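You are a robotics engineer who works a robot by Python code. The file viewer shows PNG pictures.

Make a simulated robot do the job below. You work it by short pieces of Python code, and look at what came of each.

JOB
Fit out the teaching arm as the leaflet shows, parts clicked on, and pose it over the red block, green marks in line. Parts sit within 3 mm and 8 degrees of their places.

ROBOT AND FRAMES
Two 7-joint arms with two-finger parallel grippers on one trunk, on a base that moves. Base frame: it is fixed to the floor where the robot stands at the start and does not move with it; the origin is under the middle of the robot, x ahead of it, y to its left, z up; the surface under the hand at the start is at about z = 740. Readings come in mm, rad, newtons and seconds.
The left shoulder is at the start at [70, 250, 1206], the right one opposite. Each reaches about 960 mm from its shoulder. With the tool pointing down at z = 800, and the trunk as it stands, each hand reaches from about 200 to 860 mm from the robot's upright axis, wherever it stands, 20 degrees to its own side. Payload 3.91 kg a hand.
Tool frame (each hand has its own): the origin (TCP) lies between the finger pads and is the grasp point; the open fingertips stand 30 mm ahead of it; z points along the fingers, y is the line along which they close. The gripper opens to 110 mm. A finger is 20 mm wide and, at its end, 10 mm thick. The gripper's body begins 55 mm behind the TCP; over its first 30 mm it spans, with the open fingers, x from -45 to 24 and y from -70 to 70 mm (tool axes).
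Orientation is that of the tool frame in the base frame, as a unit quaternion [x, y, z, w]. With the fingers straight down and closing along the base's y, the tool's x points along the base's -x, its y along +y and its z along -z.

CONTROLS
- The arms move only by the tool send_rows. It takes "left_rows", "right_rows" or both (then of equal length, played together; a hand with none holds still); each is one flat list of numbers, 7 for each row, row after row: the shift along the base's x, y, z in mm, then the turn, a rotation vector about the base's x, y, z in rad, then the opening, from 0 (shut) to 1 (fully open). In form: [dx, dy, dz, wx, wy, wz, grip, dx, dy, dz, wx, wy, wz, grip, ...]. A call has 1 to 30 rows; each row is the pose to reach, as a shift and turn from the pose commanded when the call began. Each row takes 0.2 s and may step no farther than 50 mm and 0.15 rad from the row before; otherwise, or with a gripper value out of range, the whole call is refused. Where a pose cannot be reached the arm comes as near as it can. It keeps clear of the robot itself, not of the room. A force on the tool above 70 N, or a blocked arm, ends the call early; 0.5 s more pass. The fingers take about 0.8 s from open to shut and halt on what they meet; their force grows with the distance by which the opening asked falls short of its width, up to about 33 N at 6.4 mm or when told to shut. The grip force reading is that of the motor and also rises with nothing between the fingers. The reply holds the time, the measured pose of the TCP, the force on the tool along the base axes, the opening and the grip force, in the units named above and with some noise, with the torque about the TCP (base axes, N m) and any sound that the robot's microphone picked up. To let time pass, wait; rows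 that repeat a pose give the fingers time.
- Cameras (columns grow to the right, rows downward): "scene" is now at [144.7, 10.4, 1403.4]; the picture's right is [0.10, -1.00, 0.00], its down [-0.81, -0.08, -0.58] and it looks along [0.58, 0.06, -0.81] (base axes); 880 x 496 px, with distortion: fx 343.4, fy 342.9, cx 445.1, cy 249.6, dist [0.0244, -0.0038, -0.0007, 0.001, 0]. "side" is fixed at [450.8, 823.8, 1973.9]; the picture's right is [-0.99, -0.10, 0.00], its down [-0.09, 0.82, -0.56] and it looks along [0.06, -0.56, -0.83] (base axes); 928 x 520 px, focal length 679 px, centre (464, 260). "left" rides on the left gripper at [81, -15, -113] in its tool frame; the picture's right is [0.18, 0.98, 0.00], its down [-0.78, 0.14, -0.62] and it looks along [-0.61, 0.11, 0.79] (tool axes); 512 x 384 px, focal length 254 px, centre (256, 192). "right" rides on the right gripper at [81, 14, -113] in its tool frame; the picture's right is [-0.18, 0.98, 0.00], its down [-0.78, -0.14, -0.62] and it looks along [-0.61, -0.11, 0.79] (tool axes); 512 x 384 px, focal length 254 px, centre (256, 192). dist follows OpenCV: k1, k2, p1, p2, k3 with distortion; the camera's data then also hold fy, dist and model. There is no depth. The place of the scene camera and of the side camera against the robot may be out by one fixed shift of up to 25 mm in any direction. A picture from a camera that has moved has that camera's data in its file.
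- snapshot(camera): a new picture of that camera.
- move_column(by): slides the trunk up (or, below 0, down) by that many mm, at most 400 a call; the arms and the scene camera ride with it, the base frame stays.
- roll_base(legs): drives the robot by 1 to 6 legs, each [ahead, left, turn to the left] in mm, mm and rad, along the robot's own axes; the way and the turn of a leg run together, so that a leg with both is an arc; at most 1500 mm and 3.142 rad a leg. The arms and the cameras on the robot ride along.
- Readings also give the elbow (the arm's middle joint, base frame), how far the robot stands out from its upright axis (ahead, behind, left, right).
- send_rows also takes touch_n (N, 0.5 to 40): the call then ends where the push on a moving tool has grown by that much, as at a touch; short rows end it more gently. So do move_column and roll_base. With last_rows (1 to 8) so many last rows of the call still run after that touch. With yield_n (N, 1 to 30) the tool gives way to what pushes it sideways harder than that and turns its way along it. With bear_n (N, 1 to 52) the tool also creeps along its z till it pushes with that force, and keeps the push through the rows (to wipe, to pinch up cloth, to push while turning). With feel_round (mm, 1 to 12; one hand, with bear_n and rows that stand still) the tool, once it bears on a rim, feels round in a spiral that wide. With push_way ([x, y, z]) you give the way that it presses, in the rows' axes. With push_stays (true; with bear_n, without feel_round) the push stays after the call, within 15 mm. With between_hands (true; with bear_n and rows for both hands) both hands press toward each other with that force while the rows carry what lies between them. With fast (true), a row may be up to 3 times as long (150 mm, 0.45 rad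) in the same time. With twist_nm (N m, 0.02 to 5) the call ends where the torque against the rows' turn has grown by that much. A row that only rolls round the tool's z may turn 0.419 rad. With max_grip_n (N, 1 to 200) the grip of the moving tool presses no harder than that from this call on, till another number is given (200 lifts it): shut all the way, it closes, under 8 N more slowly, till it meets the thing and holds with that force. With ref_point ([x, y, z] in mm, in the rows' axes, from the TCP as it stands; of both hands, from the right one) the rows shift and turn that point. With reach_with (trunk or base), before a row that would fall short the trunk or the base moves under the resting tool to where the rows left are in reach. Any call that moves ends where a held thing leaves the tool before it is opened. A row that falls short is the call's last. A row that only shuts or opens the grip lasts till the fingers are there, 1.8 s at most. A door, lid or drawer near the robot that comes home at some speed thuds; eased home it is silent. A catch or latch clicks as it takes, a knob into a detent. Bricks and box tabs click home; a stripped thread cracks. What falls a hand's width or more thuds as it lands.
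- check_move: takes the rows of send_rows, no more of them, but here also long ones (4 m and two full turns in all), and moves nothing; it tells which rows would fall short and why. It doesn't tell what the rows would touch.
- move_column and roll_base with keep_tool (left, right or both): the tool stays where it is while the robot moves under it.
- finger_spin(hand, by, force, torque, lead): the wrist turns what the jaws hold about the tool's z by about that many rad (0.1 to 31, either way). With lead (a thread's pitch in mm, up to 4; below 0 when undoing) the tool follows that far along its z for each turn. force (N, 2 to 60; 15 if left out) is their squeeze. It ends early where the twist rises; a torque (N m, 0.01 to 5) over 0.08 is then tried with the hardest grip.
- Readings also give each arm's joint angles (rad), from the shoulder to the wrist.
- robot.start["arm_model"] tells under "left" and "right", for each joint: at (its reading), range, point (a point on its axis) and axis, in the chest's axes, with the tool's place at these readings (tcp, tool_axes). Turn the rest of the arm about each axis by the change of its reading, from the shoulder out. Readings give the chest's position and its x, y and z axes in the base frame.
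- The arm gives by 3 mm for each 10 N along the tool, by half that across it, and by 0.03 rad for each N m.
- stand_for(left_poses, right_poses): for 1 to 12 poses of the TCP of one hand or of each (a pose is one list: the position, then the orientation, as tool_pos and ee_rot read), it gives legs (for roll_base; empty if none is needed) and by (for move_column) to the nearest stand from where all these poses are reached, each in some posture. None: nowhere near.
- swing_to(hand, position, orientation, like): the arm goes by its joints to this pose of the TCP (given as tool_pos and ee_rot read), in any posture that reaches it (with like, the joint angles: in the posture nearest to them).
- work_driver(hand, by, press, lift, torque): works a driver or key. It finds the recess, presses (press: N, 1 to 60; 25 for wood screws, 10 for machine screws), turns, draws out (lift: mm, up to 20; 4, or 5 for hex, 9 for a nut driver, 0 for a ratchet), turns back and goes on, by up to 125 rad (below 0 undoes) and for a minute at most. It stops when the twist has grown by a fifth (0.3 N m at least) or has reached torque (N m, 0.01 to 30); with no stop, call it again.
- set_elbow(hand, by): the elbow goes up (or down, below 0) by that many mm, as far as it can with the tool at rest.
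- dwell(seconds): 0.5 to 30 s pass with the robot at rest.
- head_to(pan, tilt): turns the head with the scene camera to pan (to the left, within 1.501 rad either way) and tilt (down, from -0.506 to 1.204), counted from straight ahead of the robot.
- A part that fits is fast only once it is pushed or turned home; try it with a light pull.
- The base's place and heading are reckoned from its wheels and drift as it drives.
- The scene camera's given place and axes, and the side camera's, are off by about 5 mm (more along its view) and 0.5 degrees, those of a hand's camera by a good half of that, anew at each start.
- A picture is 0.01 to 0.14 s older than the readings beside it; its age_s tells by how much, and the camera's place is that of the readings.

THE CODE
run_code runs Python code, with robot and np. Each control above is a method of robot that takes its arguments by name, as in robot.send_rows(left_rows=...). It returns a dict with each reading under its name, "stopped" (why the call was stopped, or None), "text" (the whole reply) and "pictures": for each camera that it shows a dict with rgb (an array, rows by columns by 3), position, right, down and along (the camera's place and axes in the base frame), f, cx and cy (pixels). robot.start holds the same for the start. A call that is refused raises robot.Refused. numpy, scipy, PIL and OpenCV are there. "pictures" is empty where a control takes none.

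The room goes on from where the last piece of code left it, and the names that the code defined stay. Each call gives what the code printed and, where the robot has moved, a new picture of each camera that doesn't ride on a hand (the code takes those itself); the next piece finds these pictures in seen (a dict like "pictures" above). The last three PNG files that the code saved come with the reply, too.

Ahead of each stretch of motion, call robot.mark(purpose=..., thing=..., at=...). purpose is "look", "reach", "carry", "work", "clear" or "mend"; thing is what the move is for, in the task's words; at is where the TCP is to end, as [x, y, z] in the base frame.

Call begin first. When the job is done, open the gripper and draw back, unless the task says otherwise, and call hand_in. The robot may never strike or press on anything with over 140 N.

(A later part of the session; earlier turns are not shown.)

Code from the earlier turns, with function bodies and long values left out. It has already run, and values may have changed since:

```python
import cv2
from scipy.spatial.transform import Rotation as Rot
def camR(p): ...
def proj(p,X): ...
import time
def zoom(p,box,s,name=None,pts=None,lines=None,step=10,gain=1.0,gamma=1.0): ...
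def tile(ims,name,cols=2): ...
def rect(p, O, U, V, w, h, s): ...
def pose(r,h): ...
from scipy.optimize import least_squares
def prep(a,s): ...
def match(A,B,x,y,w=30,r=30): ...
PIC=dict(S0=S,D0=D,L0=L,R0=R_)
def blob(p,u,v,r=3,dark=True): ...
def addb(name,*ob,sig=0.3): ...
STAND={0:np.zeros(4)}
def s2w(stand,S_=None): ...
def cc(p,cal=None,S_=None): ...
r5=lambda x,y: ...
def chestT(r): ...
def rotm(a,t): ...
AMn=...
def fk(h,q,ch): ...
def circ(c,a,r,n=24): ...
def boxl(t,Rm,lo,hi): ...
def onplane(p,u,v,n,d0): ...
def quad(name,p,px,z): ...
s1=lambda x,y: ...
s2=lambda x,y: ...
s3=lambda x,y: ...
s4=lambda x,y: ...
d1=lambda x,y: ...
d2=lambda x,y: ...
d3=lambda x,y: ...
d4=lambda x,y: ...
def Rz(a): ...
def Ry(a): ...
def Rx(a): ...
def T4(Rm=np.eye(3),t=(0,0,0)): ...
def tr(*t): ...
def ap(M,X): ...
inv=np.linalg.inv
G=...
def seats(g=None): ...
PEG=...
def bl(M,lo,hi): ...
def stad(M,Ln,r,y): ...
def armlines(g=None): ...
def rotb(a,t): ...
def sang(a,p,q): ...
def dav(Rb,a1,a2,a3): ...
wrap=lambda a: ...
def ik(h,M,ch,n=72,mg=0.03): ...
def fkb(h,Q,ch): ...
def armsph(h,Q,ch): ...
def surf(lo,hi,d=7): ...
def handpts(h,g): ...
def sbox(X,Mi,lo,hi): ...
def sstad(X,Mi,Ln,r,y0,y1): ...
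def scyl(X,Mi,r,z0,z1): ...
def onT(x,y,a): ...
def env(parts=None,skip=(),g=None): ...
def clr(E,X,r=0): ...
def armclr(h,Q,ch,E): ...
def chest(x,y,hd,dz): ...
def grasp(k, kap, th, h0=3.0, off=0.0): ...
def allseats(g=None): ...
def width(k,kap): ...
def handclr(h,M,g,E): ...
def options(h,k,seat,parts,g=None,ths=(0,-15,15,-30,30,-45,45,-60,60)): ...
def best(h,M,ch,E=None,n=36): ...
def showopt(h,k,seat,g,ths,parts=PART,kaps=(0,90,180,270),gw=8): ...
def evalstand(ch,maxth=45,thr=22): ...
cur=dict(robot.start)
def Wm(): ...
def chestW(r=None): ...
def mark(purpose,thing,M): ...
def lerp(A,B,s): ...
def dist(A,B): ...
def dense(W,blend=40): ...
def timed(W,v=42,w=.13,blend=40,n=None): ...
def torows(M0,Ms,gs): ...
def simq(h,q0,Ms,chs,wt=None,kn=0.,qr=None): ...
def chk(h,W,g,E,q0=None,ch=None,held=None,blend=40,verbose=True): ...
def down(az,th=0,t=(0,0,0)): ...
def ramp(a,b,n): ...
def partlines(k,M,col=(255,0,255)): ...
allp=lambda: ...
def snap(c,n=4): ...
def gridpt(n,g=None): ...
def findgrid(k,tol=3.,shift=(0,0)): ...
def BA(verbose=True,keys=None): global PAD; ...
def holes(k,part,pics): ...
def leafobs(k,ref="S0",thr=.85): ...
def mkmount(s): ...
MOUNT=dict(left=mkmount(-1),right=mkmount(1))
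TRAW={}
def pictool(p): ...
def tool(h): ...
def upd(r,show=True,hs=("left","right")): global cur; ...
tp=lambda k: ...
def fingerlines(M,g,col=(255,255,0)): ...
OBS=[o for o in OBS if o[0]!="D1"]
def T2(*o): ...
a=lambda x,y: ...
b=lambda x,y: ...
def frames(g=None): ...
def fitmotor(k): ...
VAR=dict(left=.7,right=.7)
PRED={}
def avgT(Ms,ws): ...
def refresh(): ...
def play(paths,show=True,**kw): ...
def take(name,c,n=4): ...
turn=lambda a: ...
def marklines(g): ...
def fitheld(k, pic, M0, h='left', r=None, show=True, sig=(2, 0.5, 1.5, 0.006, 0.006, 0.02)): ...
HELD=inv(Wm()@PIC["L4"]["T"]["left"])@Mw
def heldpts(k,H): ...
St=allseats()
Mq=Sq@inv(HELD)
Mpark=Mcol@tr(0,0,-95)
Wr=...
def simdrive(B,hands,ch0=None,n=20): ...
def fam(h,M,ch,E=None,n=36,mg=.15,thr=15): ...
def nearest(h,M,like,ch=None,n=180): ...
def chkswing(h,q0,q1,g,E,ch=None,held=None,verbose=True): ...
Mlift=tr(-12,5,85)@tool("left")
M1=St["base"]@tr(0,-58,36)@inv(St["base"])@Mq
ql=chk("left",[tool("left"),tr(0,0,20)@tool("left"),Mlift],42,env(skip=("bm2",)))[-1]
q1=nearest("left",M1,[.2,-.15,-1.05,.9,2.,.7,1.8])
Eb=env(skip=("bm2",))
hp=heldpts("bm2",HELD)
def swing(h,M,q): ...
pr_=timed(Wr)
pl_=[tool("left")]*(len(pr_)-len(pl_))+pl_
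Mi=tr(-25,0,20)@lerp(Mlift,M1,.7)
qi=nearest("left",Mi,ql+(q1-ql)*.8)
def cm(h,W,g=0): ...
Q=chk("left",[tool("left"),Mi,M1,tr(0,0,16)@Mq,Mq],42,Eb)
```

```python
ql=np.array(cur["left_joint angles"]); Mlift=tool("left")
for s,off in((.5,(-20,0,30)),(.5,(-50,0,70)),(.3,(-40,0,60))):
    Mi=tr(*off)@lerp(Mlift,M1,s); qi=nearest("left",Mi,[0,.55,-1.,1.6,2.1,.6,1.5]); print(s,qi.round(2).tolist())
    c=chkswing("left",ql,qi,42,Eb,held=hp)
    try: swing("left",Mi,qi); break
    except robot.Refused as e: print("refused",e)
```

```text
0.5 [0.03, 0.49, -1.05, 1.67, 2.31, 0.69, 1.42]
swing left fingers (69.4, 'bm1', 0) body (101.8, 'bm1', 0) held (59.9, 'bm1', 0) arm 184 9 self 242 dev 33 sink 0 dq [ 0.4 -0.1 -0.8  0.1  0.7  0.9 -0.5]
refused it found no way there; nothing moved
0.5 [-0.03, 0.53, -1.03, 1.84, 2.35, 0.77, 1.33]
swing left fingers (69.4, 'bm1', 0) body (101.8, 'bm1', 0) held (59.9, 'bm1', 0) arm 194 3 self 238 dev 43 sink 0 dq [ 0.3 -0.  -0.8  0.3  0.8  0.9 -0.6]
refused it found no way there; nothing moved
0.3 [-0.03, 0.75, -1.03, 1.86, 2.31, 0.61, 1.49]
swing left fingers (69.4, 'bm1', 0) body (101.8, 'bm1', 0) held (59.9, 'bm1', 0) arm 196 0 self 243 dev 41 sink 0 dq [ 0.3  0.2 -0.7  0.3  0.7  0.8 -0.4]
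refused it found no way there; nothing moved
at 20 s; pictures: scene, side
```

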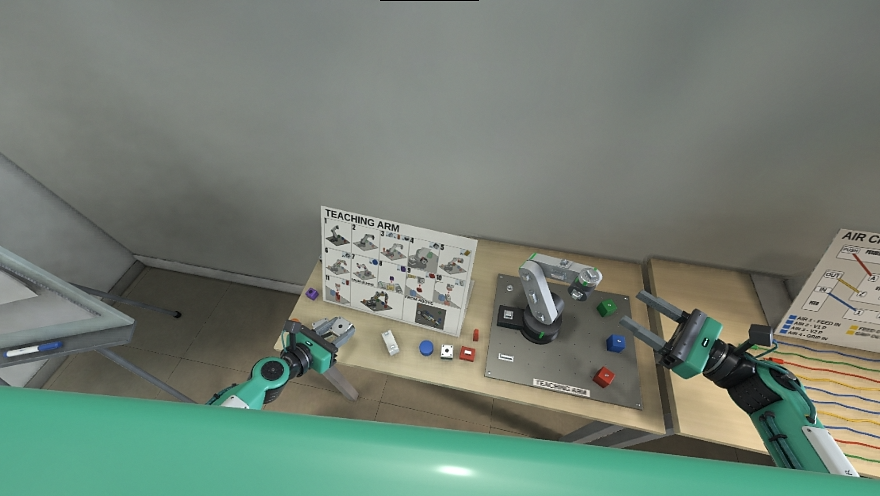

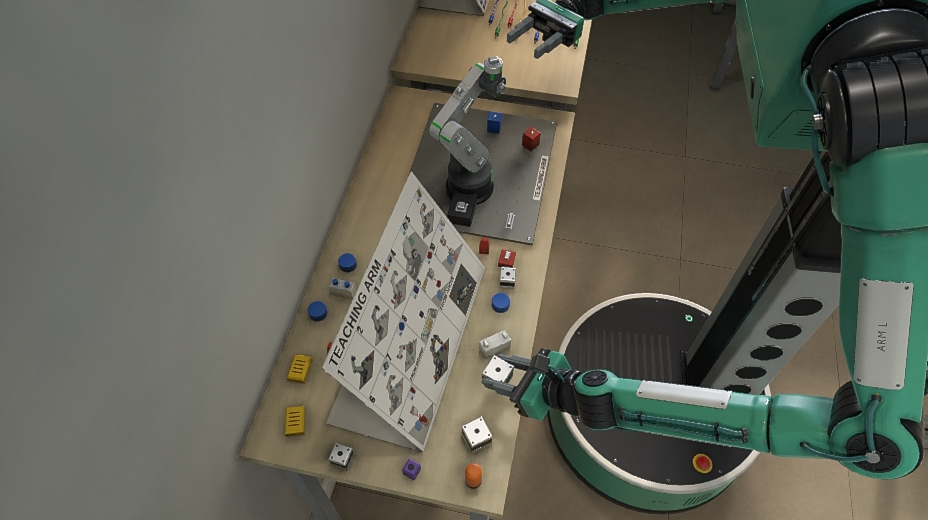

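```python
def simel(h,q,by,ch=None):
    ch=ch or chestW(); q=np.array(q,float); t0,R0,Ps,_=fk(h,q,ch); z0=Ps[3,2]; M=T4(R0,t0); rng=AMn[h]["rng"]; prev=None; path=[q]
    for it in range(400):
        t,Rm,Ps,As=fk(h,q,ch); J=np.r_[np.cross(As,t-Ps).T/1000,As.T*.3]; n=np.linalg.svd(J)[2][-1]; dz=(np.cross(As[:3],Ps[3]-Ps[:3])[:,2])@n[:3]; n=n*np.sign(dz*by)
        if abs(Ps[3,2]-z0)>=abs(by) or (prev is not None and n@prev<0): break
        q2=q+.015*n
        if ((q2<rng[:,0]+.03)|(q2>rng[:,1]-.03)).any(): break
        q=simq(h,q2,[M],ch)[0][-1]; prev=n; path.append(q)
    return q,fk(h,q,ch)[2][3],np.array(path)
M1=St["base"]@tr(0,-58,36)@inv(St["base"])@Mq
for dy,yw,by in((-60,25,70),(-60,25,110),(-100,25,120)):
    Ma=T4(Rz(yw)@Mlift[:3,:3],Mlift[:3,3]+[-8,dy,5]); print("--",dy,yw,by)
    qa=chk("left",[Mlift,Ma],42,Eb,held=hp)[-1]; qb,e,_=simel("left",qa,by); print(qb.round(2).tolist(),e)
    for Mm in(tr(-25,0,20)@lerp(Mlift,M1,.7),):
        Mm=T4(Ma[:3,:3],Mm[:3,3]); qc=chk("left",[Ma,Mm],42,Eb,q0=qb)[-1]
        qs,c1=simdrive((260,-40,-35,270),dict(left=(qc,Mm)))
        chk("left",[Mm,M1,tr(0,0,16)@Mq,Mq],42,env(skip=("bm2","peg_base")),q0=qs["left"],ch=c1)
```

```text
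-- -60 25 70
left n 12 fingers (68.3, 'bm1', 0) body (99.2, 'bm1', 0) held (58.5, 'bm1', 0) arm 193 0 self 108 lim 0.22 2 miss 0.2 q [-0.43, -0.19, 0.16, 1.68, 0.65, -0.26, 2.3] el [ -77.5  178.7 1108.7]
[-0.38, -0.37, 0.35, 1.68, 0.91, -0.4, 1.85] [ -53.7  112.6 1118.9]
left n 12 fingers (74.1, 'f1', 10) body (117.7, 'sm1', 7) held None arm 191 10 self 88 lim 0.01 2 miss 31.6 q [-0.39, -0.39, -0.1, 1.52, -0.22, -0.11, 2.96] el [ -54.    94.9 1126.2]
 drive left arm 187 self 73 lim 0.01 miss 44.9 [-1.0, -0.29, -0.25, 1.66, 0.95, 0.75, 2.23] [ 141.9  203.6 1254.4]
left n 44 fingers (3.3, 'tur', 42) body (17.6, 'peg_shm', 41) held None arm 115 42 self 74 lim 0.02 2 miss 0.1 q [-0.6, -0.36, -0.21, 1.39, 1.07, 0.7, 2.02] el [ 222.8  117.  1158.3]
-- -60 25 110
left n 12 fingers (68.3, 'bm1', 0) body (99.2, 'bm1', 0) held (58.5, 'bm1', 0) arm 193 0 self 108 lim 0.22 2 miss 0.2 q [-0.43, -0.19, 0.16, 1.68, 0.65, -0.26, 2.3] el [ -77.5  178.7 1108.7]
[-0.38, -0.37, 0.35, 1.68, 0.91, -0.4, 1.85] [ -53.7  112.6 1118.9]
left n 12 fingers (74.1, 'f1', 10) body (117.7, 'sm1', 7) held None arm 191 10 self 88 lim 0.01 2 miss 31.6 q [-0.39, -0.39, -0.1, 1.52, -0.22, -0.11, 2.96] el [ -54.    94.9 1126.2]
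 drive left arm 187 self 73 lim 0.01 miss 44.9 [-1.0, -0.29, -0.25, 1.66, 0.95, 0.75, 2.23] [ 141.9  203.6 1254.4]
left n 44 fingers (3.3, 'tur', 42) body (17.6, 'peg_shm', 41) held None arm 115 42 self 74 lim 0.02 2 miss 0.1 q [-0.6, -0.36, -0.21, 1.39, 1.07, 0.7, 2.02] el [ 222.8  117.  1158.3]
-- -100 25 120
left n 12 fingers (68.3, 'bm1', 0) body (99.2, 'bm1', 0) held (58.5, 'bm1', 0) arm 193 0 self 99 lim 0.13 2 miss 0.0 q [-0.43, -0.27, 0.14, 1.67, 0.59, -0.24, 2.27] el [ -75.6  145.5 1115.9]
[-0.41, -0.37, 0.25, 1.67, 0.81, -0.31, 1.95] [ -63.9  109.  1123.8]
left n 12 fingers (74.1, 'f1', 10) body (117.5, 'sm1', 6) held None arm 189 10 self 88 lim 0.01 2 miss 31.9 q [-0.39, -0.39, -0.1, 1.51, -0.15, -0.09, 2.9] el [ -53.9   94.9 1126.2]
 drive left arm 179 self 74 lim 0.01 miss 31.9 [-0.97, -0.2, -0.35, 1.66, 1.1, 0.85, 2.15] [ 161.5  233.5 1240. ]
left n 44 fingers (3.3, 'tur', 42) body (17.6, 'peg_shm', 41) held None arm 115 42 self 79 lim 0.06 2 miss 0.2 q [-0.59, -0.32, -0.26, 1.39, 1.14, 0.74, 1.99] el [ 231.4  128.8 1151.9]
at 20 s; pictures: none, as the robot has not moved
```

```python
def minq6(h,q,ch=None):
    ch=ch or chestW(); t,Rm,_,_=fk(h,q,ch); Q=ik(h,T4(Rm,t),ch,720,mg=-1.); Q=Q[np.abs(Q[:,0]-q[0])<1.5]; i=np.abs(Q[:,5]).argmin(); return round(float(abs(Q[i,5])),3),Q[i,:4].round(2).tolist()
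print(minq6("left",ql))
for d,pt in(((0,0,0),4),((0,0,0),-4),((0,-30,0),0),((0,-60,0),0),((0,0,30),0),((-20,-40,0),0),((20,-40,0),0)):
    Ma=tr(*d)@Mlift@T4(Ry(pt)); qa=chk("left",[Mlift,Ma],42,Eb,verbose=False)[-1]; print(d,pt,qa.round(2).tolist(),minq6("left",qa),fk("left",qa,chestW())[2][3])
```

```text
(0.017, [-0.28, 0.68, -0.48, 1.59])
(0, 0, 0) 4 [-0.37, 0.39, -0.12, 1.54, 1.8, -0.31, 1.54] (0.111, [-0.29, 0.64, -0.45, 1.54]) [ -48.   400.2 1123.1]
(0, 0, 0) -4 [-0.35, 0.49, -0.22, 1.61, 1.17, -0.27, 2.26] (0.075, [-0.24, 0.73, -0.55, 1.61]) [ -35.9  433.5 1135.5]
(0, -30, 0) 0 [-0.34, 0.48, -0.28, 1.6, 1.31, -0.17, 2.12] (0.031, [-0.27, 0.62, -0.49, 1.6]) [ -33.4  427.3 1131.5]
(0, -60, 0) 0 [-0.35, 0.37, -0.23, 1.62, 1.14, -0.23, 2.18] (0.075, [-0.27, 0.56, -0.49, 1.62]) [ -43.3  388.2 1116.7]
(0, 0, 30) 0 [-0.38, 0.54, -0.22, 1.68, 1.27, -0.22, 2.21] (0.044, [-0.3, 0.73, -0.47, 1.68]) [ -42.7  449.9 1147.1]
(-20, -40, 0) 0 [-0.39, 0.45, -0.27, 1.63, 1.29, -0.17, 2.11] (0.035, [-0.33, 0.59, -0.45, 1.63]) [ -51.8  419.5 1133.3]
(20, -40, 0) 0 [-0.3, 0.43, -0.26, 1.58, 1.22, -0.22, 2.18] (0.054, [-0.21, 0.61, -0.53, 1.58]) [ -21.5  409.7 1119.6]
at 20 s; pictures: none, as the robot has not moved
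```

```python
mark("carry","big motor",Mq)
r=upd(robot.set_elbow(hand="left",by=100),True,("left",)); print(r["left_elbow"])
```

```text
t 21.4 stopped: None {'left hand out of reach, approached as far as the arm can': 'row 1'}
  left [431.5 297.1 866.8] F [0.2, -0.6, -2.9] T [0.03, 0.02, 0.01] w 41.8 33.5 q [-0.3, 0.65, -0.43, 1.58, 1.96, -0.05, 1.64]
[-8.2, 484.4, 1162.1]
at 21 s; pictures: scene, side
```

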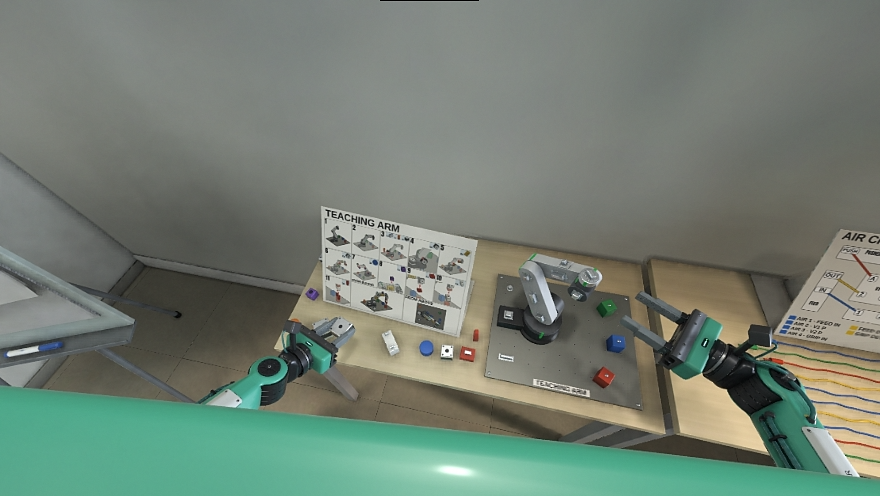

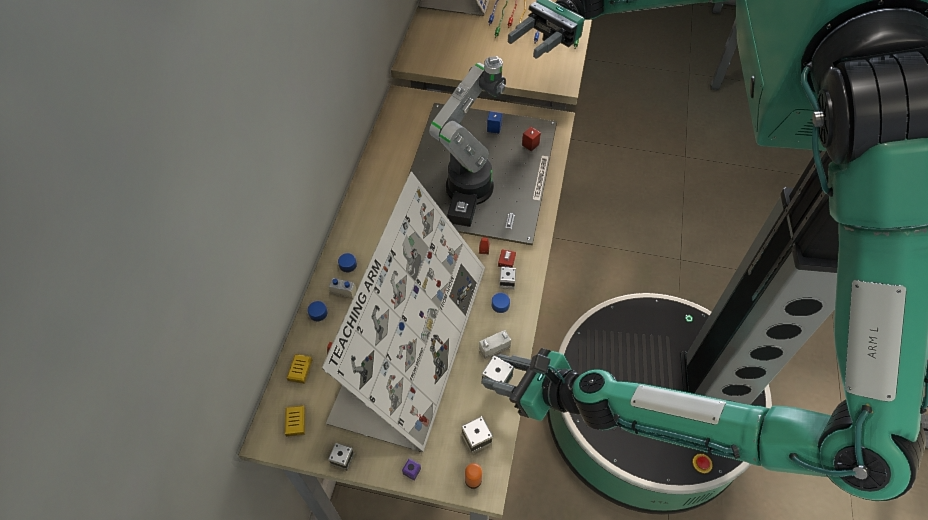

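```python
def aboutj(h,j,ang,M=None,q=None):
    q=np.array(cur[h+"_joint angles"]) if q is None else q; t,Rm,Ps,As=fk(h,q,chestW()); M=tool(h) if M is None else M
    p=Ps[j]+(M[:3,3]-t); return tr(*p)@T4(rotm(As[j],ang))@tr(*-p)@M
Ma=aboutj("left",5,.25); print(Ma[:3,3],Ma[:3,2].round(2).tolist())
qa=chk("left",[tool("left"),aboutj("left",5,.12),Ma],42,Eb,held=hp)[-1]
for by in(0,60,100):
    print("--",by); qb,e,_=simel("left",qa,by); print(qb.round(2).tolist(),e)
    Mm=tr(-25,0,20)@lerp(Mlift,M1,.5); qc=chk("left",[Ma,Mm],42,Eb,q0=qb,held=hp)[-1]
    qs,c1=simdrive((260,-40,-35,270),dict(left=(qc,Mm)))
    chk("left",[Mm,M1,tr(0,0,16)@Mq,Mq],42,env(skip=("bm2","peg_base")),q0=qs["left"],ch=c1)
```

```text
[448.9 340.8 872.5] [0.87, -0.15, -0.47]
left n 28 fingers (65.4, 'bm1', 11) body (99.5, 'bm1', 0) held (49.5, 'bm1', 14) arm 194 26 self 262 lim 0.85 1 miss 0.0 q [-0.3, 0.63, -0.41, 1.57, 1.96, 0.18, 1.62] el [ -11.3  477.  1158.4]
-- 0
[-0.3, 0.63, -0.41, 1.57, 1.96, 0.18, 1.62] [ -11.3  477.  1158.4]
left n 12 fingers (70.1, 'bm1', 0) body (107.3, 'lamp', 0) held (51.2, 'bm1', 0) arm 194 0 self 223 lim 0.59 5 miss 0.0 q [-0.12, 0.39, -0.83, 1.64, 2.27, 0.55, 1.27] el [  37.3  385.8 1102.5]
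 drive left arm 198 self 205 lim 0.25 miss 0.0 [-0.9, 0.38, -0.73, 1.71, 1.41, 1.11, 2.15] [ 310.6  398.9 1229.5]
left n 44 fingers (3.3, 'tur', 42) body (17.6, 'peg_shm', 41) held None arm 114 42 self 118 lim 0.25 1 miss 0.2 q [-0.46, -0.05, -0.63, 1.39, 1.57, 1.06, 1.9] el [ 315.9  192.6 1111.6]
-- 60
[0.05, 0.91, -1.06, 1.57, 1.95, 0.56, 2.03] [  90.3  553.  1219. ]
left n 12 fingers (70.1, 'bm1', 0) body (107.3, 'lamp', 0) held (51.2, 'bm1', 0) arm 195 0 self 247 lim 0.59 5 miss 0.1 q [0.12, 0.52, -1.2, 1.64, 2.28, 0.76, 1.56] el [ 119.3  432.3 1125.6]
 drive left arm 198 self 242 lim 0.52 miss 0.0 [-0.58, 0.58, -1.21, 1.71, 1.72, 1.49, 2.15] [ 433.6  394.4 1182.7]
left n 44 fingers (3.3, 'tur', 42) body (17.6, 'peg_shm', 41) held None arm 114 42 self 174 lim 0.52 6 miss 0.2 q [-0.23, 0.16, -1.04, 1.39, 1.93, 1.39, 1.96] el [ 427.   209.2 1087.3]
-- 100
[0.48, 0.96, -1.7, 1.57, 2.07, 0.82, 2.22] [ 179.4  564.4 1259. ]
left n 12 fingers (70.1, 'bm1', 0) body (107.3, 'lamp', 0) held (51.2, 'bm1', 0) arm 195 0 self 246 lim 0.49 5 miss 0.1 q [0.47, 0.56, -1.68, 1.64, 2.37, 1.0, 1.85] el [ 224.6  445.1 1166.2]
 drive left arm 156 self 246 lim 0.19 miss 0.0 [-0.19, 0.61, -1.74, 1.71, 2.0, 1.82, 2.25] [ 533.5  336.3 1143.9]
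left n 44 fingers (3.3, 'tur', 42) body (17.6, 'peg_shm', 41) held None arm 101 32 self 200 lim 0.19 6 miss 0.1 q [0.05, 0.25, -1.48, 1.39, 2.28, 1.66, 2.12] el [ 530.3  176.7 1085.1]
at 21 s; pictures: none, as the robot has not moved
```

```python
Ma=aboutj("left",5,.2); Mm=tr(-25,0,20)@lerp(Mlift,M1,.6)
W=[tool("left"),Ma,Mm]; Q=chk("left",W,42,Eb,held=hp,blend=12)
qs,c1=simdrive((260,-40,-35,270),dict(left=(Q[-1],Mm),right=(cur["right_joint angles"],tool("right"))))
mark("carry","big motor",Mq)
play(dict(left=(timed([tool("left"),aboutj("left",5,.07),Ma],n=3)+timed([Ma,Mm]),0)))
L7=take("L7","left"); R7=take("R7","right"); take("S7","scene"); take("D7","side")
zoom(R7,(60,0,460,260),4,"b.png",lines=armlines(),step=20)
```

```text
left n 28 fingers (65.6, 'bm1', 6) body (99.5, 'bm1', 0) held (49.7, 'bm1', 10) arm 193 19 self 206 lim 0.62 5 miss 0.0 q [-0.09, 0.29, -0.86, 1.59, 2.23, 0.62, 1.27] el [  45.8  347.5 1090. ]
 drive left arm 194 self 192 lim 0.34 miss 0.0 [-0.81, 0.33, -0.8, 1.71, 1.49, 1.17, 2.06] [ 314.8  373.8 1202. ]
 drive right arm 237 self 262 lim 0.57 miss 0.2 [-0.34, 0.67, -0.31, 1.94, -0.99, 1.09, -1.79] [ -31.9 -434.1 1170. ]
t 24.3 stopped: None {}
  left [438.5  42.2 880.6] F [-0.7, 0.2, -2.5] T [0.02, 0.04, -0.01] w 41.8 33.0 q [-0.09, 0.29, -0.87, 1.6, 2.22, 0.63, 1.27]
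  err left [ 0.  -0.6  0. ] 0.25
at 24 s; pictures: scene, side, b.png
```

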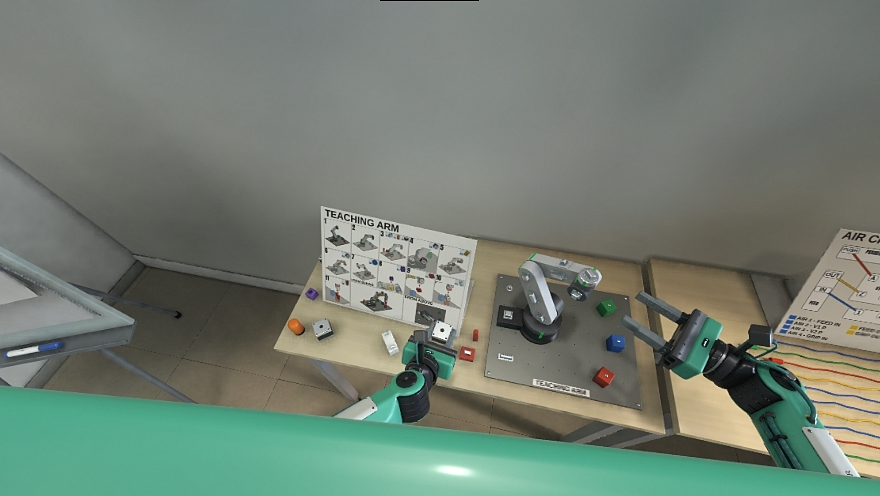

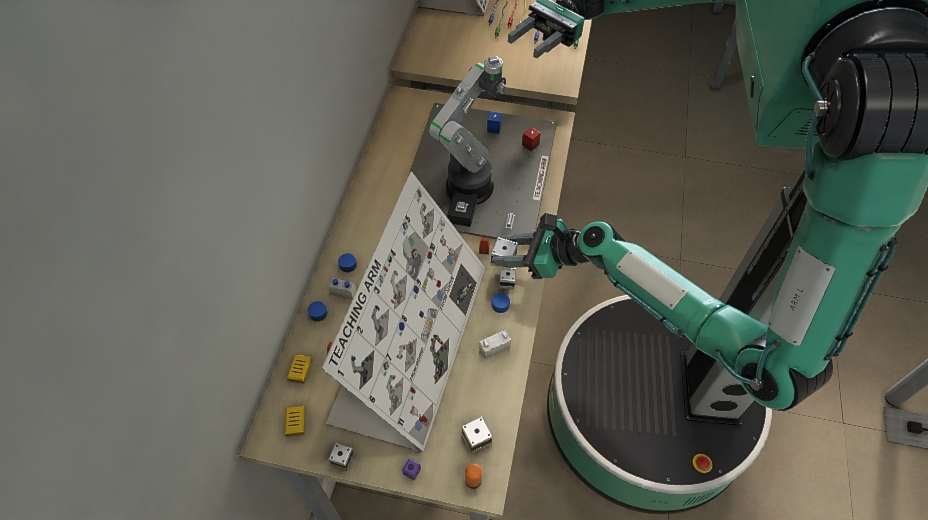

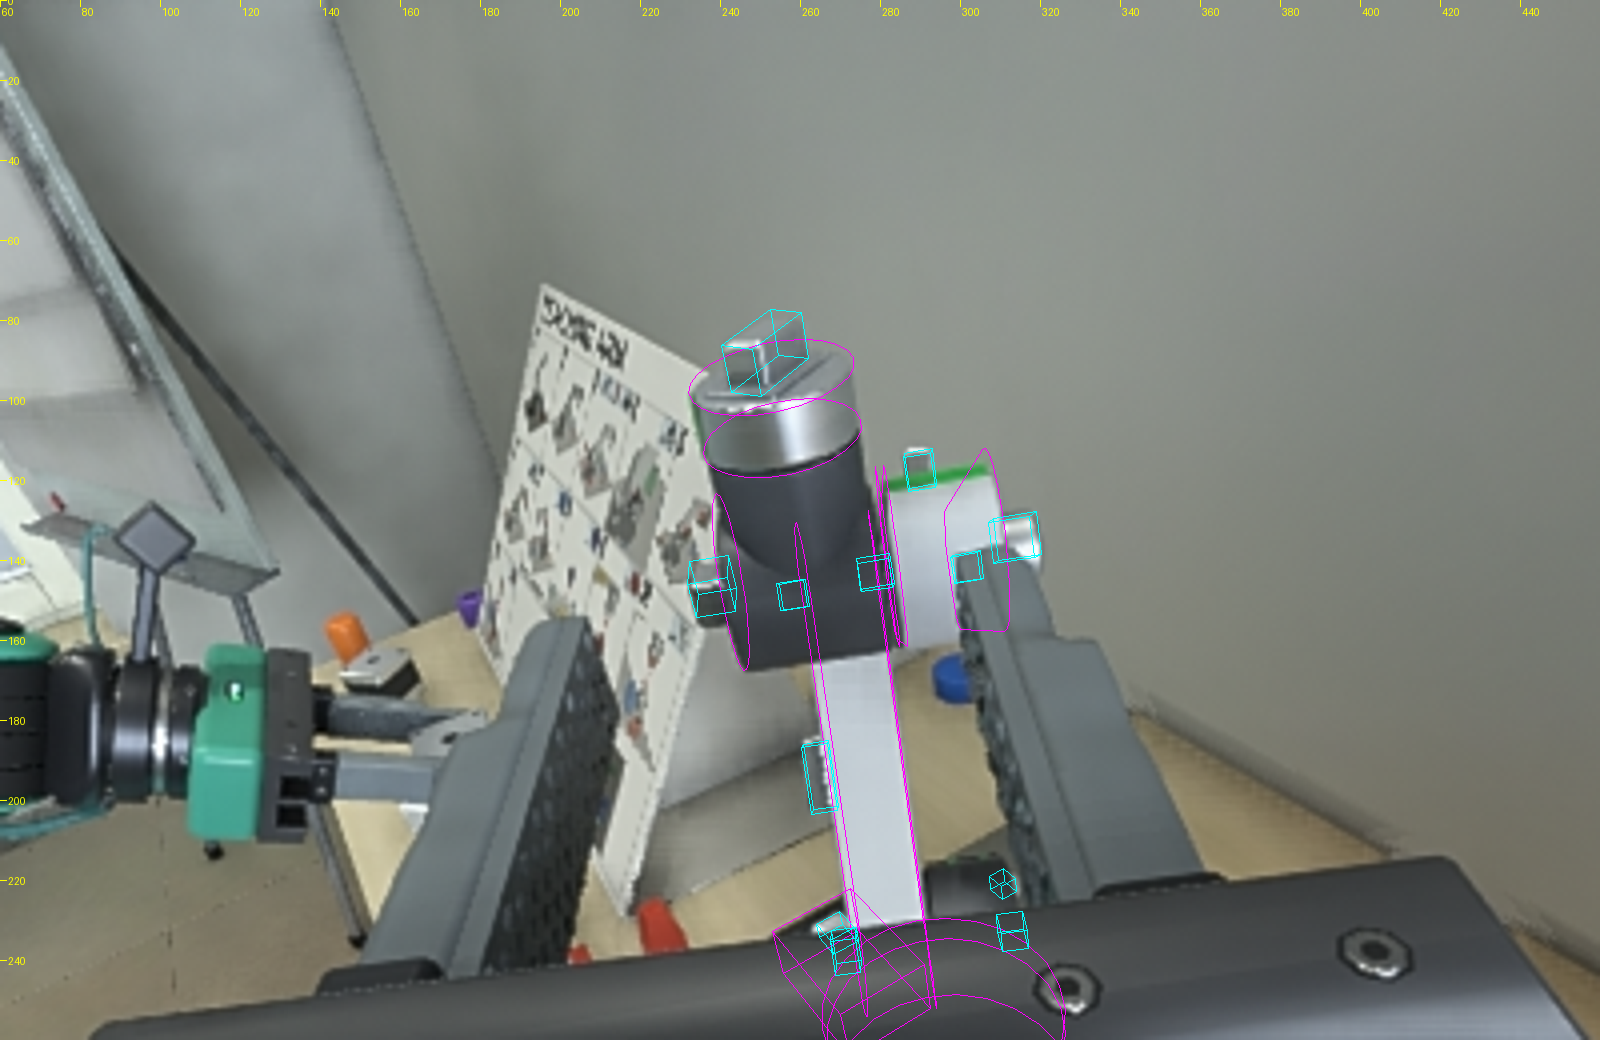

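```python
def leg(x,y,hd):
    x0,y0,h0=cur["robot x, y, heading"]; th=np.radians(hd)-h0; d=Rz(-np.degrees(h0+th/2))[:2,:2]@[x-x0,y-y0]/np.sinc(th/2/np.pi); return [float(d[0]),float(d[1]),float(th)]
print(leg(260,-40,-35))
mark("carry","big motor",Mq)
r=robot.roll_base(legs=[leg(260,-40,-35)],keep_tool="both")
stand=1; STAND[1]=np.zeros(4); PRED.update(left=(None,0),right=(None,0)); upd(r)
print(r["robot x, y, heading"],r["chest position"],r["trunk travel left (down, up)"])
L9=take("L9","left"); R9=take("R9","right"); S9=take("S9","scene"); D9=take("D9","side")
zoom(L9,(0,0,512,300),3,"a.png",lines=armlines()+allp()+partlines("bm2",tool("left")@HELD),step=20)
```

```text
[267.4939691528648, 43.974373441759376, -0.6138652381980153]
t 29.3 stopped: None {'cut short': 'leg 1'}
  left [438.4  37.8 882.1] F [-0.1, -1.7, -2.1] T [0.04, 0.06, -0.02] w 41.8 32.8 q [-0.69, 0.38, -0.81, 1.76, 1.61, 1.07, 1.91]
  right [ 429.1 -344.6 1082. ] F [-0.4, 0.0, 0.5] T [0.0, 0.01, 0.05] w 56.0 0.1 q [-0.34, 0.66, -0.22, 1.9, -0.95, 1.06, -1.78]
[217.2, -21.3, -0.513] [217.8, -21.1, 1476.3] [-911.0, 29.0]
at 29 s; pictures: scene, side, a.png
```

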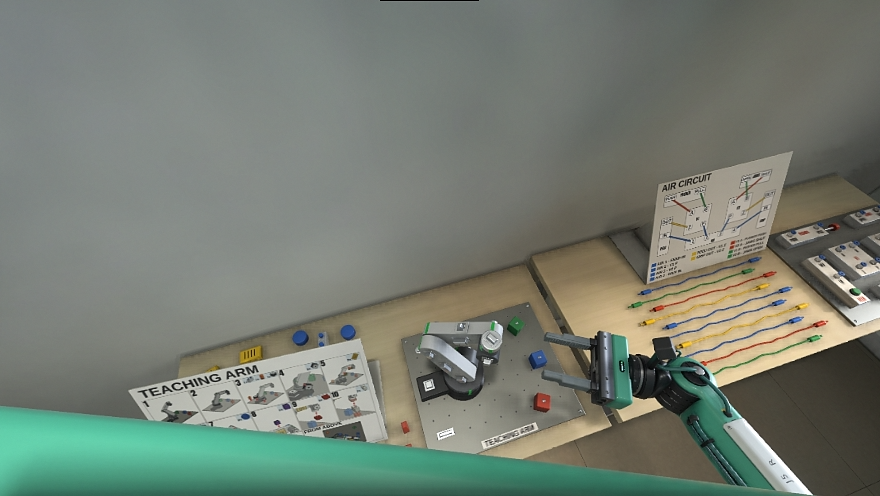

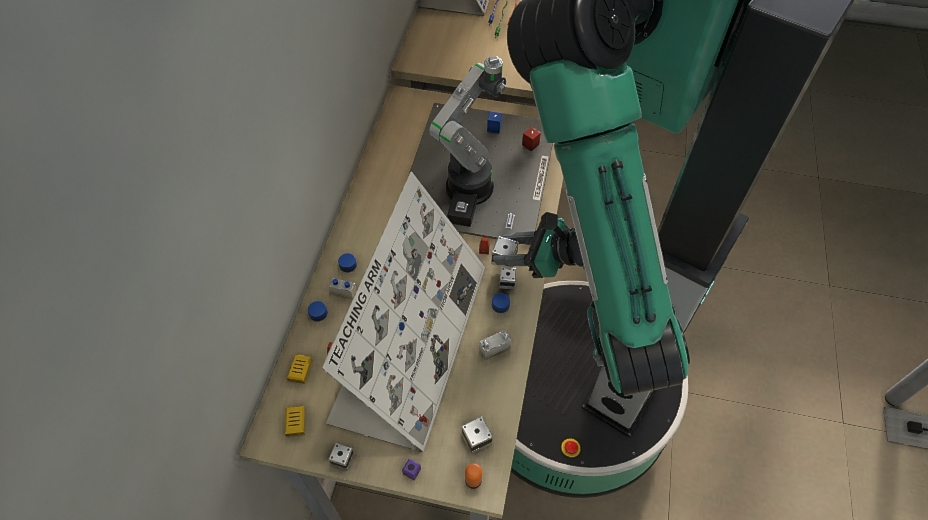

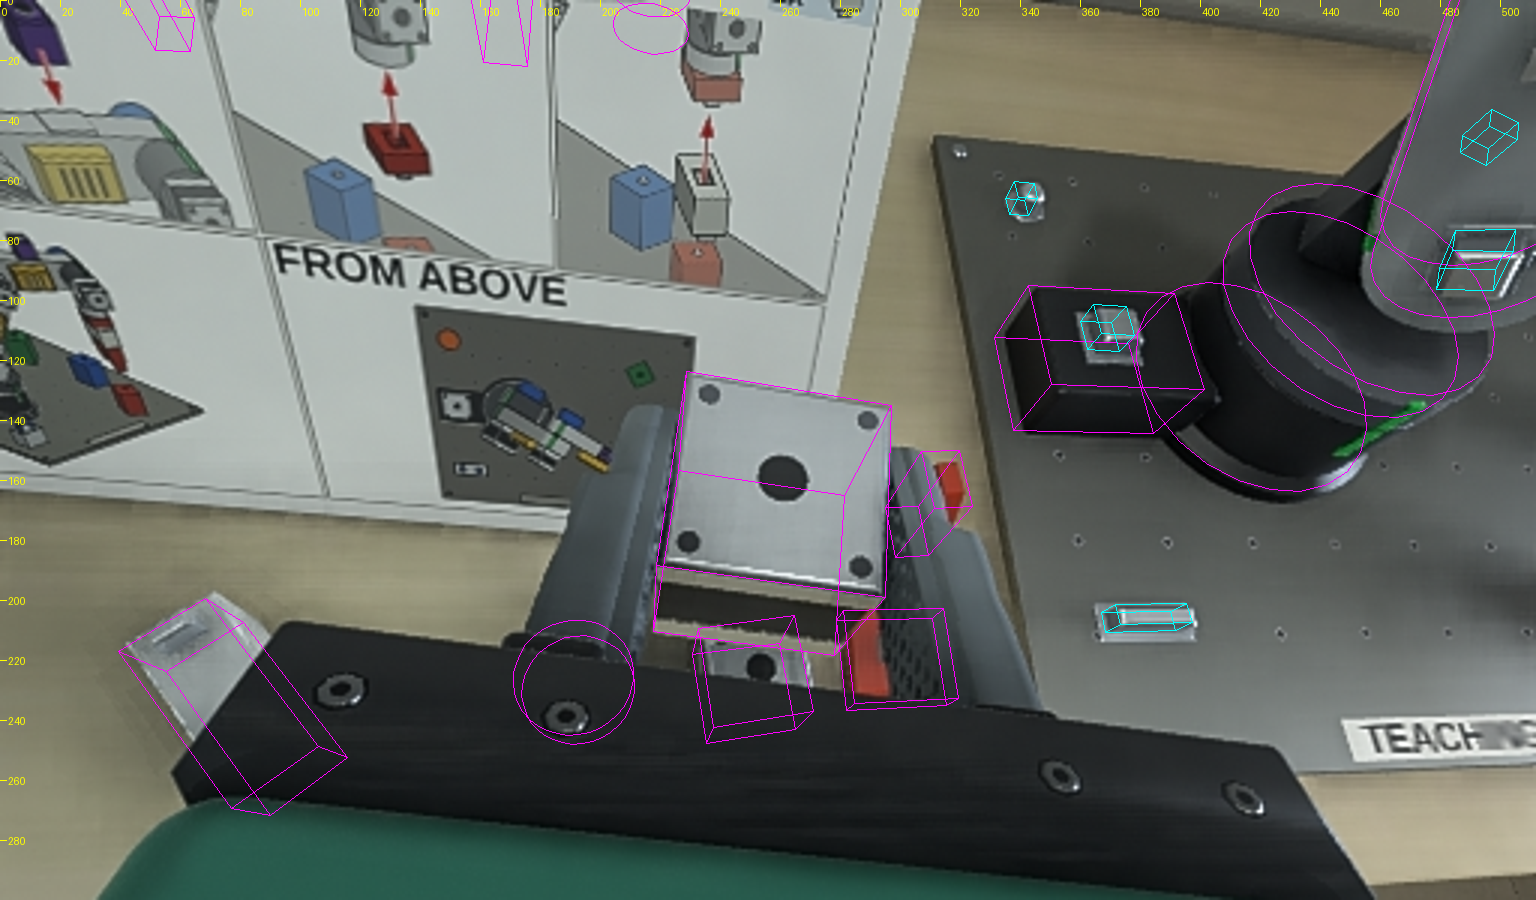

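```python
print([l for l in r["text"].split("\n") if "short" in l or "heard" in l or "stop" in l])
for k,tol in(("L7",4.),("L9",4.),("S9",2.5),("R5",3.),("S7",2.)):
    o=findgrid(k,tol); OBS+=o; print(k,len(o),end="; ")
print(leafobs("L7"),leafobs("L9"))
t0=time.time();BA();print(time.time()-t0)
```

```text
['cut short: leg 1']
L7 9; L9 11; S9 11; R5 24; S7 15; 8 7
scene [ 8.2  7.9 -3.  -4.9 -0.   6.9] +- [1.2 1.4 0.9 1.9 1.5 1.2]
side [ 0.3 -3.4 19.6  1.6 -0.  -0.2] +- [1.9 1.4 1.6 1.  1.4 1.4]
left [-1.3 -0.5 -0.2 -6.6 -1.7  0.6] +- [0.3 0.5 0.7 1.7 1.3 1.4]
right [ 0.9 -1.3  1.8  0.7  1.2  2.4] +- [0.4 0.5 0.6 1.8 1.9 1.5]
stand 1 [ 1.7  2.4 -0.   9.5] +- [1.2 1.  0.5 2.1]
plate [551.11, -224.94, 747.04, -96.39] [0.6 0.5 0.8 0.1] pad [ 9.3 28.1] tool res [0.4 0.2 0.6 0.3 0.4 0.5 0.6 1.4 0.2 0.4 0.5 0.9 0.4 1.9 2.9 0.7 1.  0.7 0.1 0.5 0.7 1.4 0.7 0.9 1.5]
{'S0': (84, 0.12, 0.6, 1.2), 'D0': (54, 0.14, 0.0, 0.0), 'L0': (29, 0.05, 0.5, 0.4), 'R0': (24, 0.07, 1.2, 2.1), 'S2': (56, 0.15, 0.3, 1.3), 'D2': (73, 0.14, 0.0, 0.0), 'R2': (25, 0.11, 0.5, 1.5), 'L2': (21, 0.07, 0.9, 1.4), 'L7': (17, 0.17, 0.6, 1.0), 'L9': (18, 0.12, 0.6, 0.7), 'S9': (11, 0.16, 0.5, 2.6), 'R5': (24, 0.09, 0.4, 2.2), 'S7': (15, 0.23, 0.2, 1.3)} []
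20.633546590805054
at 29 s; pictures: none, as the robot has not moved
```

```python
def loc(k,tol=3.,apply=True,show=True):
    # picture pose refined on the plate's hole grid
    p=PIC[k]; c=p["cam"]; x=np.zeros(6); n=0; e=np.zeros(1)
    for tl in(tol,1.5):
        PIC["_t"]=q=dict(p); M=T4(camR(p),p["position"])@T4(Rot.from_rotvec(x[3:]).as_matrix(),x[:3]); q["position"]=M[:3,3]; q["right"],q["down"],q["along"]=M[:3,:3].T
        o=findgrid("_t",tl); n=len(o)
        if n<3: break
        X=np.array([gridpt(a[1]) for a in o]); ob=np.array([a[2:4] for a in o])
        def f(x):
            M=T4(camR(p),p["position"])@T4(Rot.from_rotvec(x[3:]).as_matrix(),x[:3]); q["position"]=M[:3,3]; q["right"],q["down"],q["along"]=M[:3,:3].T
            return np.r_[((proj(cc(q),X)-ob)/.25).ravel(),x/([.8]*3+[.002]*3)]
        s=least_squares(f,x,loss="soft_l1",x_scale=[1,1,1,.002,.002,.002]); x=s.x; e=s.fun[:-6]*.25
    if n>=3:
        M=T4(camR(p),p["position"])@T4(Rot.from_rotvec(x[3:]).as_matrix(),x[:3]); p["position"]=M[:3,3]; p["right"],p["down"],p["along"]=M[:3,:3].T
        if c in TRAW:
            p["T"]=dict(p.get("T",{})); d=(M@inv(MOUNT[c]))[:3,3]-p["T"].get(c,M@inv(MOUNT[c]))[:3,3]; p["T"][c]=M@inv(MOUNT[c])
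            if apply: TRAW[c]=p["T"][c]; VAR[c]=.1
    if show: print("loc",k,"n",n,"dx",x[:3],"dr",x[3:]*1e3,"rms",round(float(np.sqrt((e**2).mean())),2))
    return cc(p)
L9=loc("L9"); L7=loc("L7",apply=False); R5=loc("R5",apply=False); R2=loc("R2",apply=False)
FT=dict(base=(24,24),lamp=(20,20),sw=(40,16),shm=(24,24),cv1=(36,17),elm=(19,19),cv2=(36,17),wrm=(19,19),shc=(20,20),elc=(20,20),wrc=(20,20),pur=(17,17),fl=(28,16),wh=(28,16),fa=(14,8),fb=(14,8))
PEG.update(wh=(18,8),fa=(12,5),fb=(12,5)); RP_={"lamp","shc","elc","wrc"}; FH=1.
def peglines(s,M=None):
    M=allseats()[s] if M is None else M; a_,b_=PEG[s]; c_,d_=FT[s]
    if s in RP_: return [(circ(ap(M,[0,0,FH]),M[:3,2],c_/2,32),(255,0,255)),(circ(ap(M,[0,0,G["ph"]]),M[:3,2],a_/2,32),(0,255,255))]
    sq=lambda a_,b_,z:ap(M,[[-a_/2,-b_/2,z],[a_/2,-b_/2,z],[a_/2,b_/2,z],[-a_/2,b_/2,z],[-a_/2,-b_/2,z]])
    return [(sq(c_,d_,FH),(255,0,255)),(sq(a_,b_,G["ph"]),(0,255,255))]
def around(p,X,half,size=450,lines=None,**kw):
    u,v=proj(p,X)[0]; z=(np.array(X)-p["position"])@p["along"]; r=max(8,int(half*p["f"]/z)); return zoom(p,(int(u)-r,int(v)-r,int(u)+r,int(v)+r),size/(2*r),lines=lines,step=10 if r>12 else 5,**kw)
St=allseats()
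tile([around(p,St[s][:3,3],28,lines=peglines(s),gamma=.8) for s in("base","lamp","sw") for p in(L9,L7,R5,R2)],"a.png",4)
```

```text
loc L9 n 14 dx [-0.2  0.3  0.2] dr [-0.7  0.9 -0.5] rms 0.11
loc L7 n 13 dx [ 0.3 -0.4  0.3] dr [-0.1  0.1 -0.2] rms 0.08
loc R5 n 24 dx [-0.1 -0.2 -0.2] dr [ 0.6  2.2 -1. ] rms 0.08
loc R2 n 23 dx [ 0.1  0.  -0.5] dr [-0.4 -0.5  1.6] rms 0.1
at 29 s; pictures: a.png
```

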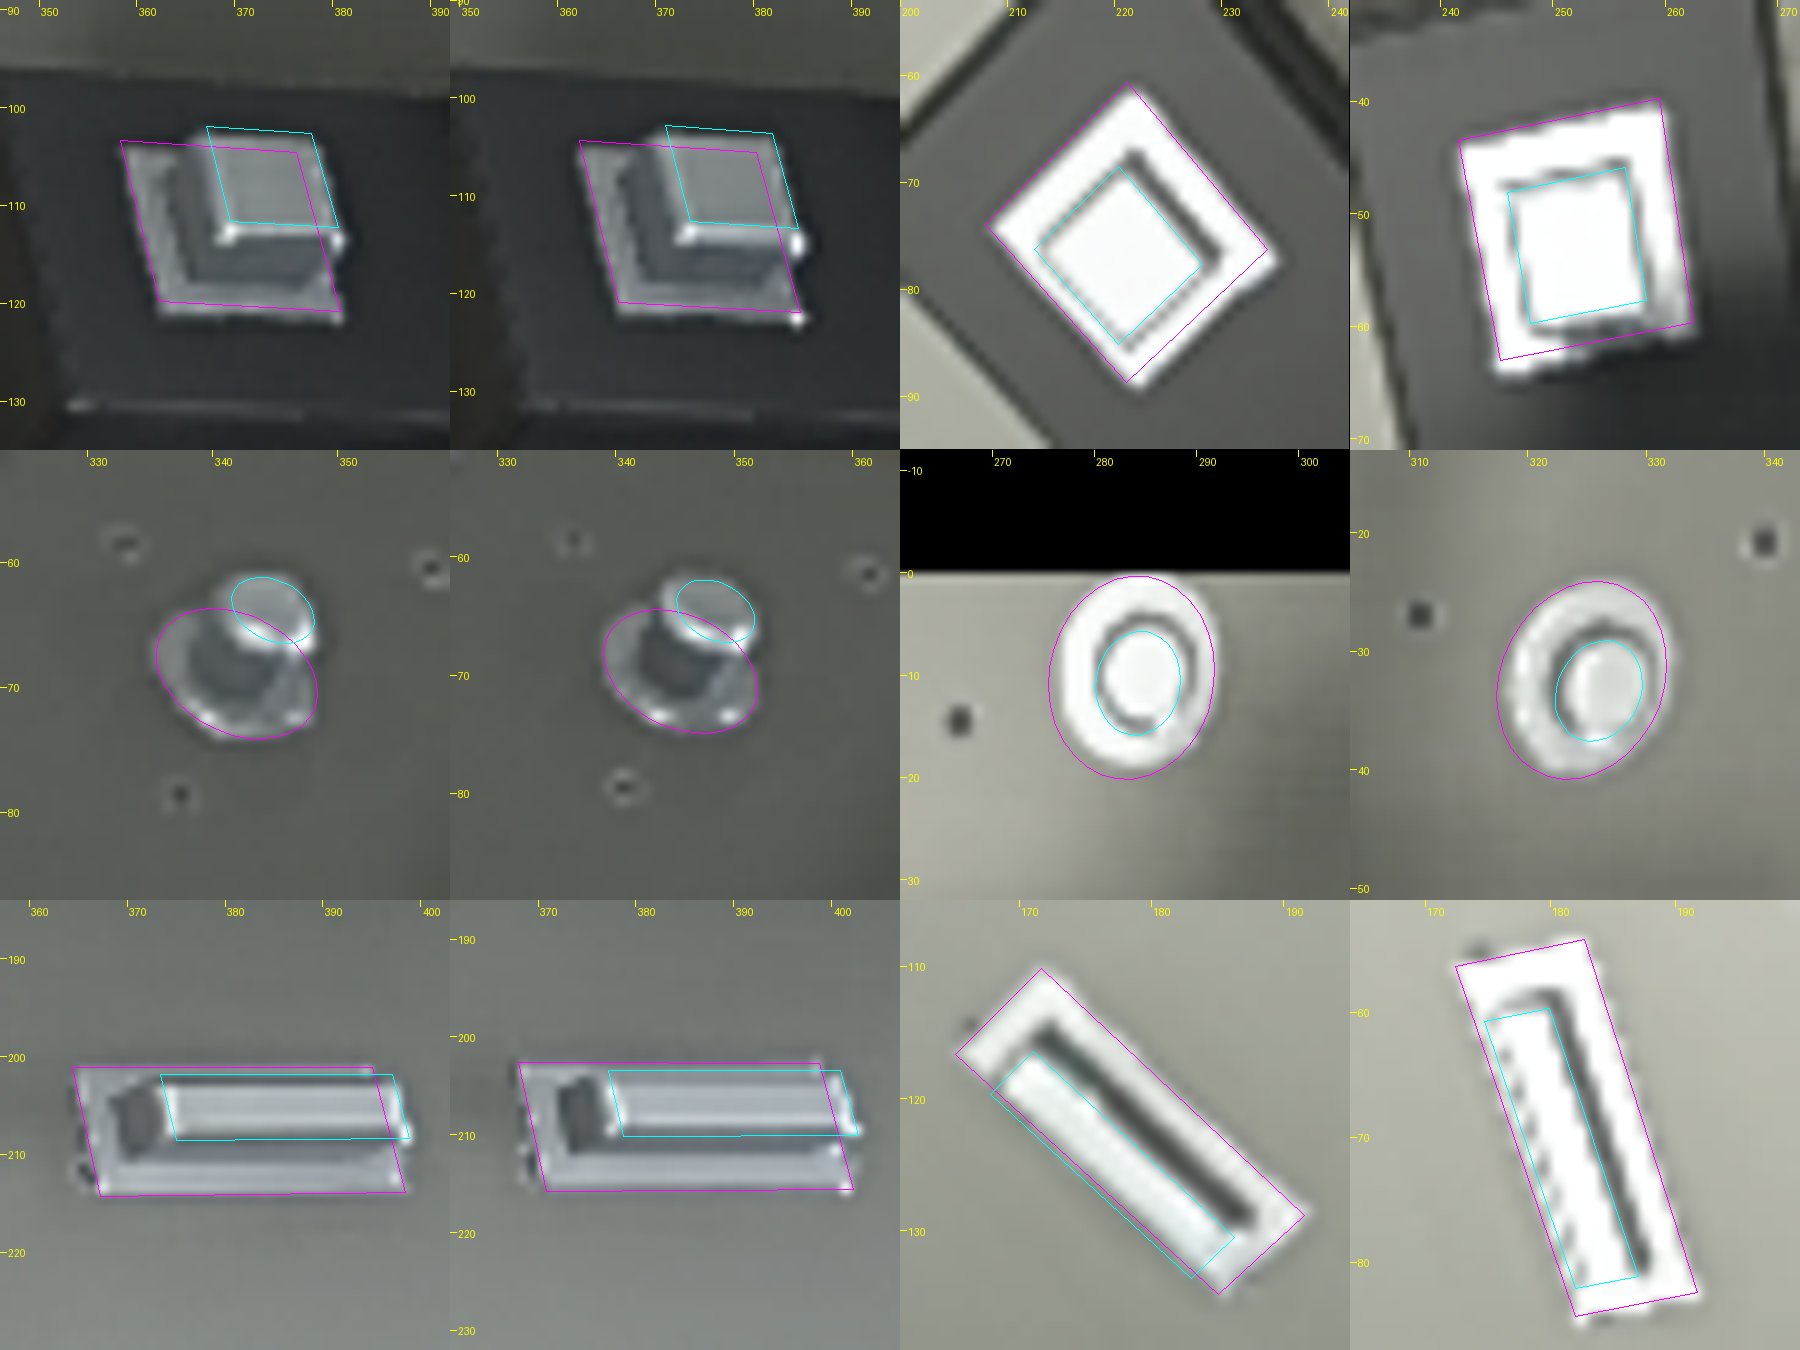

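```python
from scipy.ndimage import map_coordinates
def rectpts(a,b,z,d=1.2,m=1.5,sides="1234"):
    Pp=[];Tt=[]
    for s,(c,t,l) in zip("1234",(((0,-b/2),(1,0),a),((a/2,0),(0,1),b),((0,b/2),(-1,0),a),((-a/2,0),(0,-1),b))):
        if s in sides:
            u=np.linspace(-l/2+m,l/2-m,max(2,int(l/d))); Pp+=[[c[0]+t[0]*x,c[1]+t[1]*x,z] for x in u]; Tt+=[[t[0],t[1],0]]*len(u)
    return np.array(Pp,float),np.array(Tt,float)
def circpts(r,z,n=60):
    th=np.linspace(0,2*np.pi,n,endpoint=False); return np.c_[r*np.cos(th),r*np.sin(th),0*th+z],np.c_[-np.sin(th),np.cos(th),0*th]
def xf(M,PT): return ap(M,PT[0]),PT[1]@M[:3,:3].T
def cat(*PT): return np.concatenate([p[0] for p in PT]),np.concatenate([p[1] for p in PT])
def visible(p,X,occ,s0=1.5,s1=60):
    d=p["position"]-X; d/=np.linalg.norm(d,axis=1)[:,None]; ss=np.r_[np.arange(s0,12,.7),np.arange(12,s1,2.)]; Y=X[:,None]+d[:,None]*ss[None,:,None]
    return np.min([f(Y).min(1) for f in occ],0)>0 if occ else np.ones(len(X),bool)
def edgefit(fn,x0,sig,pics,occ=(),rng=(3,2,1.5),show=True,minc=6,s1=60,mask=None):
    x=np.array(x0,float); x0=x.copy(); sig=np.array(sig,float); ims=[cv2.GaussianBlur(p["rgb"].astype(np.float32),(0,0),.5) for p in pics]
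    for rr in rng:
        X,Tn=fn(x); data=[]
        for p,im in zip(pics,ims):
            q=proj(p,X); t=proj(p,X+.3*Tn)-q; t/=np.linalg.norm(t,axis=1)[:,None]; n=np.c_[t[:,1],-t[:,0]]; H,W_=im.shape[:2]
            ok=visible(p,X,occ,s1=s1)&(q[:,0]>3)&(q[:,0]<W_-3)&(q[:,1]>3)&(q[:,1]<H-3)
            if p["cam"]=="left": ok&=q[:,1]<200+q[:,0]*.122-8*0-4
            if p["cam"]=="right": ok&=q[:,1]<262-q[:,0]*.122
            if mask is not None: ok&=mask(p,X)
            s=np.arange(-rr-.75,rr+.76,.25); pr=0
            for o in(-.7,0,.7):
                Y=q[:,None]+n[:,None]*s[None,:,None]+t[:,None]*o-.5; pr=pr+np.stack([map_coordinates(im[...,c],[Y[...,1],Y[...,0]],order=1,mode="nearest") for c in range(3)],-1)/3
            g=np.linalg.norm(pr[:,4:]-pr[:,:-4],axis=-1); sm=s[2:-2]; i=(g*np.exp(-.5*(sm/(rr*.8))**2)).argmax(1); ar=np.arange(len(X))
            for _ in range(3): i=np.clip(i,1,len(sm)-2); i=i+np.stack([g[ar,i-1],g[ar,i],g[ar,i+1]],1).argmax(1)-1
            ok&=(i>0)&(i<len(sm)-1); i=np.clip(i,1,len(sm)-2); a_,b_,c_=g[ar,i-1],g[ar,i],g[ar,i+1]; off=sm[i]+.25*np.clip((a_-c_)/(2*(a_-2*b_+c_)-1e-9),-.5,.5); ok&=b_>minc
            data.append((p,ok,q+n*off[:,None],n))
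        def f(x):
            X,_=fn(x); return np.concatenate([((proj(p,X[ok])-q[ok])*n[ok]).sum(1)/.5 for p,ok,q,n in data if ok.any()]+[(x-x0)/sig])
        s_=least_squares(f,x,loss="cauchy",x_scale=sig); x=s_.x
    if show:
        e=s_.fun[:-len(x)]*.5; print("edge",np.round(x,2).tolist(),"+-",np.round(2*np.sqrt(np.diag(np.linalg.pinv(s_.jac.T@s_.jac))),2).tolist(),"n",[int(d[1].sum()) for d in data],"med",round(float(np.median(np.abs(e))),2))
    return x
def dT(x): return T4(Rot.from_rotvec(np.radians(x[3:6])).as_matrix(),x[:3])
def fitfoot(s,pics,sig=(2,2,1.5,.01,.01,1,1,1),M=None,**kw):
    M=allseats()[s] if M is None else M; a_,b_=PEG[s]; Mi=inv(M); occ=[lambda Y:sbox(Y,Mi,(-a_/2-1.5,-b_/2-1.5,1.5),(a_/2+1.5,b_/2+1.5,11))]+list(kw.pop("occ",[]))
    base=circpts(1,0) if s in RP_ else rectpts(*FT[s],0)
    def fn(x):
        sc_=np.array([FT[s][0]/2+x[6]/2]*2+[1]) if s in RP_ else np.array([1+x[6]/FT[s][0],1+x[7]/FT[s][1],1])
        return xf(M@dT(x),(base[0]*sc_+[0,0,FH],base[1]))
    x=edgefit(fn,np.zeros(8),sig,pics,occ,**kw); return M@dT(x),x
for s in("base","lamp","sw"): fitfoot(s,[L9,L7,R5,R2],rng=(2,1.5,1.2))
```

```text
edge [1.23, -0.11, -1.44, 0.0, -0.0, -0.13, 0.74, 0.27] +- [0.16, 0.15, 0.27, 0.02, 0.02, 0.77, 0.26, 0.3] n [51, 51, 80, 80] med 0.12
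edge [0.05, 1.38, -1.39, 0.0, 0.0, 0.0, -0.69, 0.0] +- [0.19, 0.23, 0.4, 0.02, 0.02, 2.0, 0.26, 2.0] n [36, 35, 40, 54] med 0.14
edge [0.31, 0.23, -0.36, -0.0, 0.0, -0.2, 0.33, -0.55] +- [0.24, 0.15, 0.43, 0.02, 0.02, 0.67, 0.37, 0.35] n [55, 55, 62, 63] med 0.18
at 29 s; pictures: none, as the robot has not moved
```

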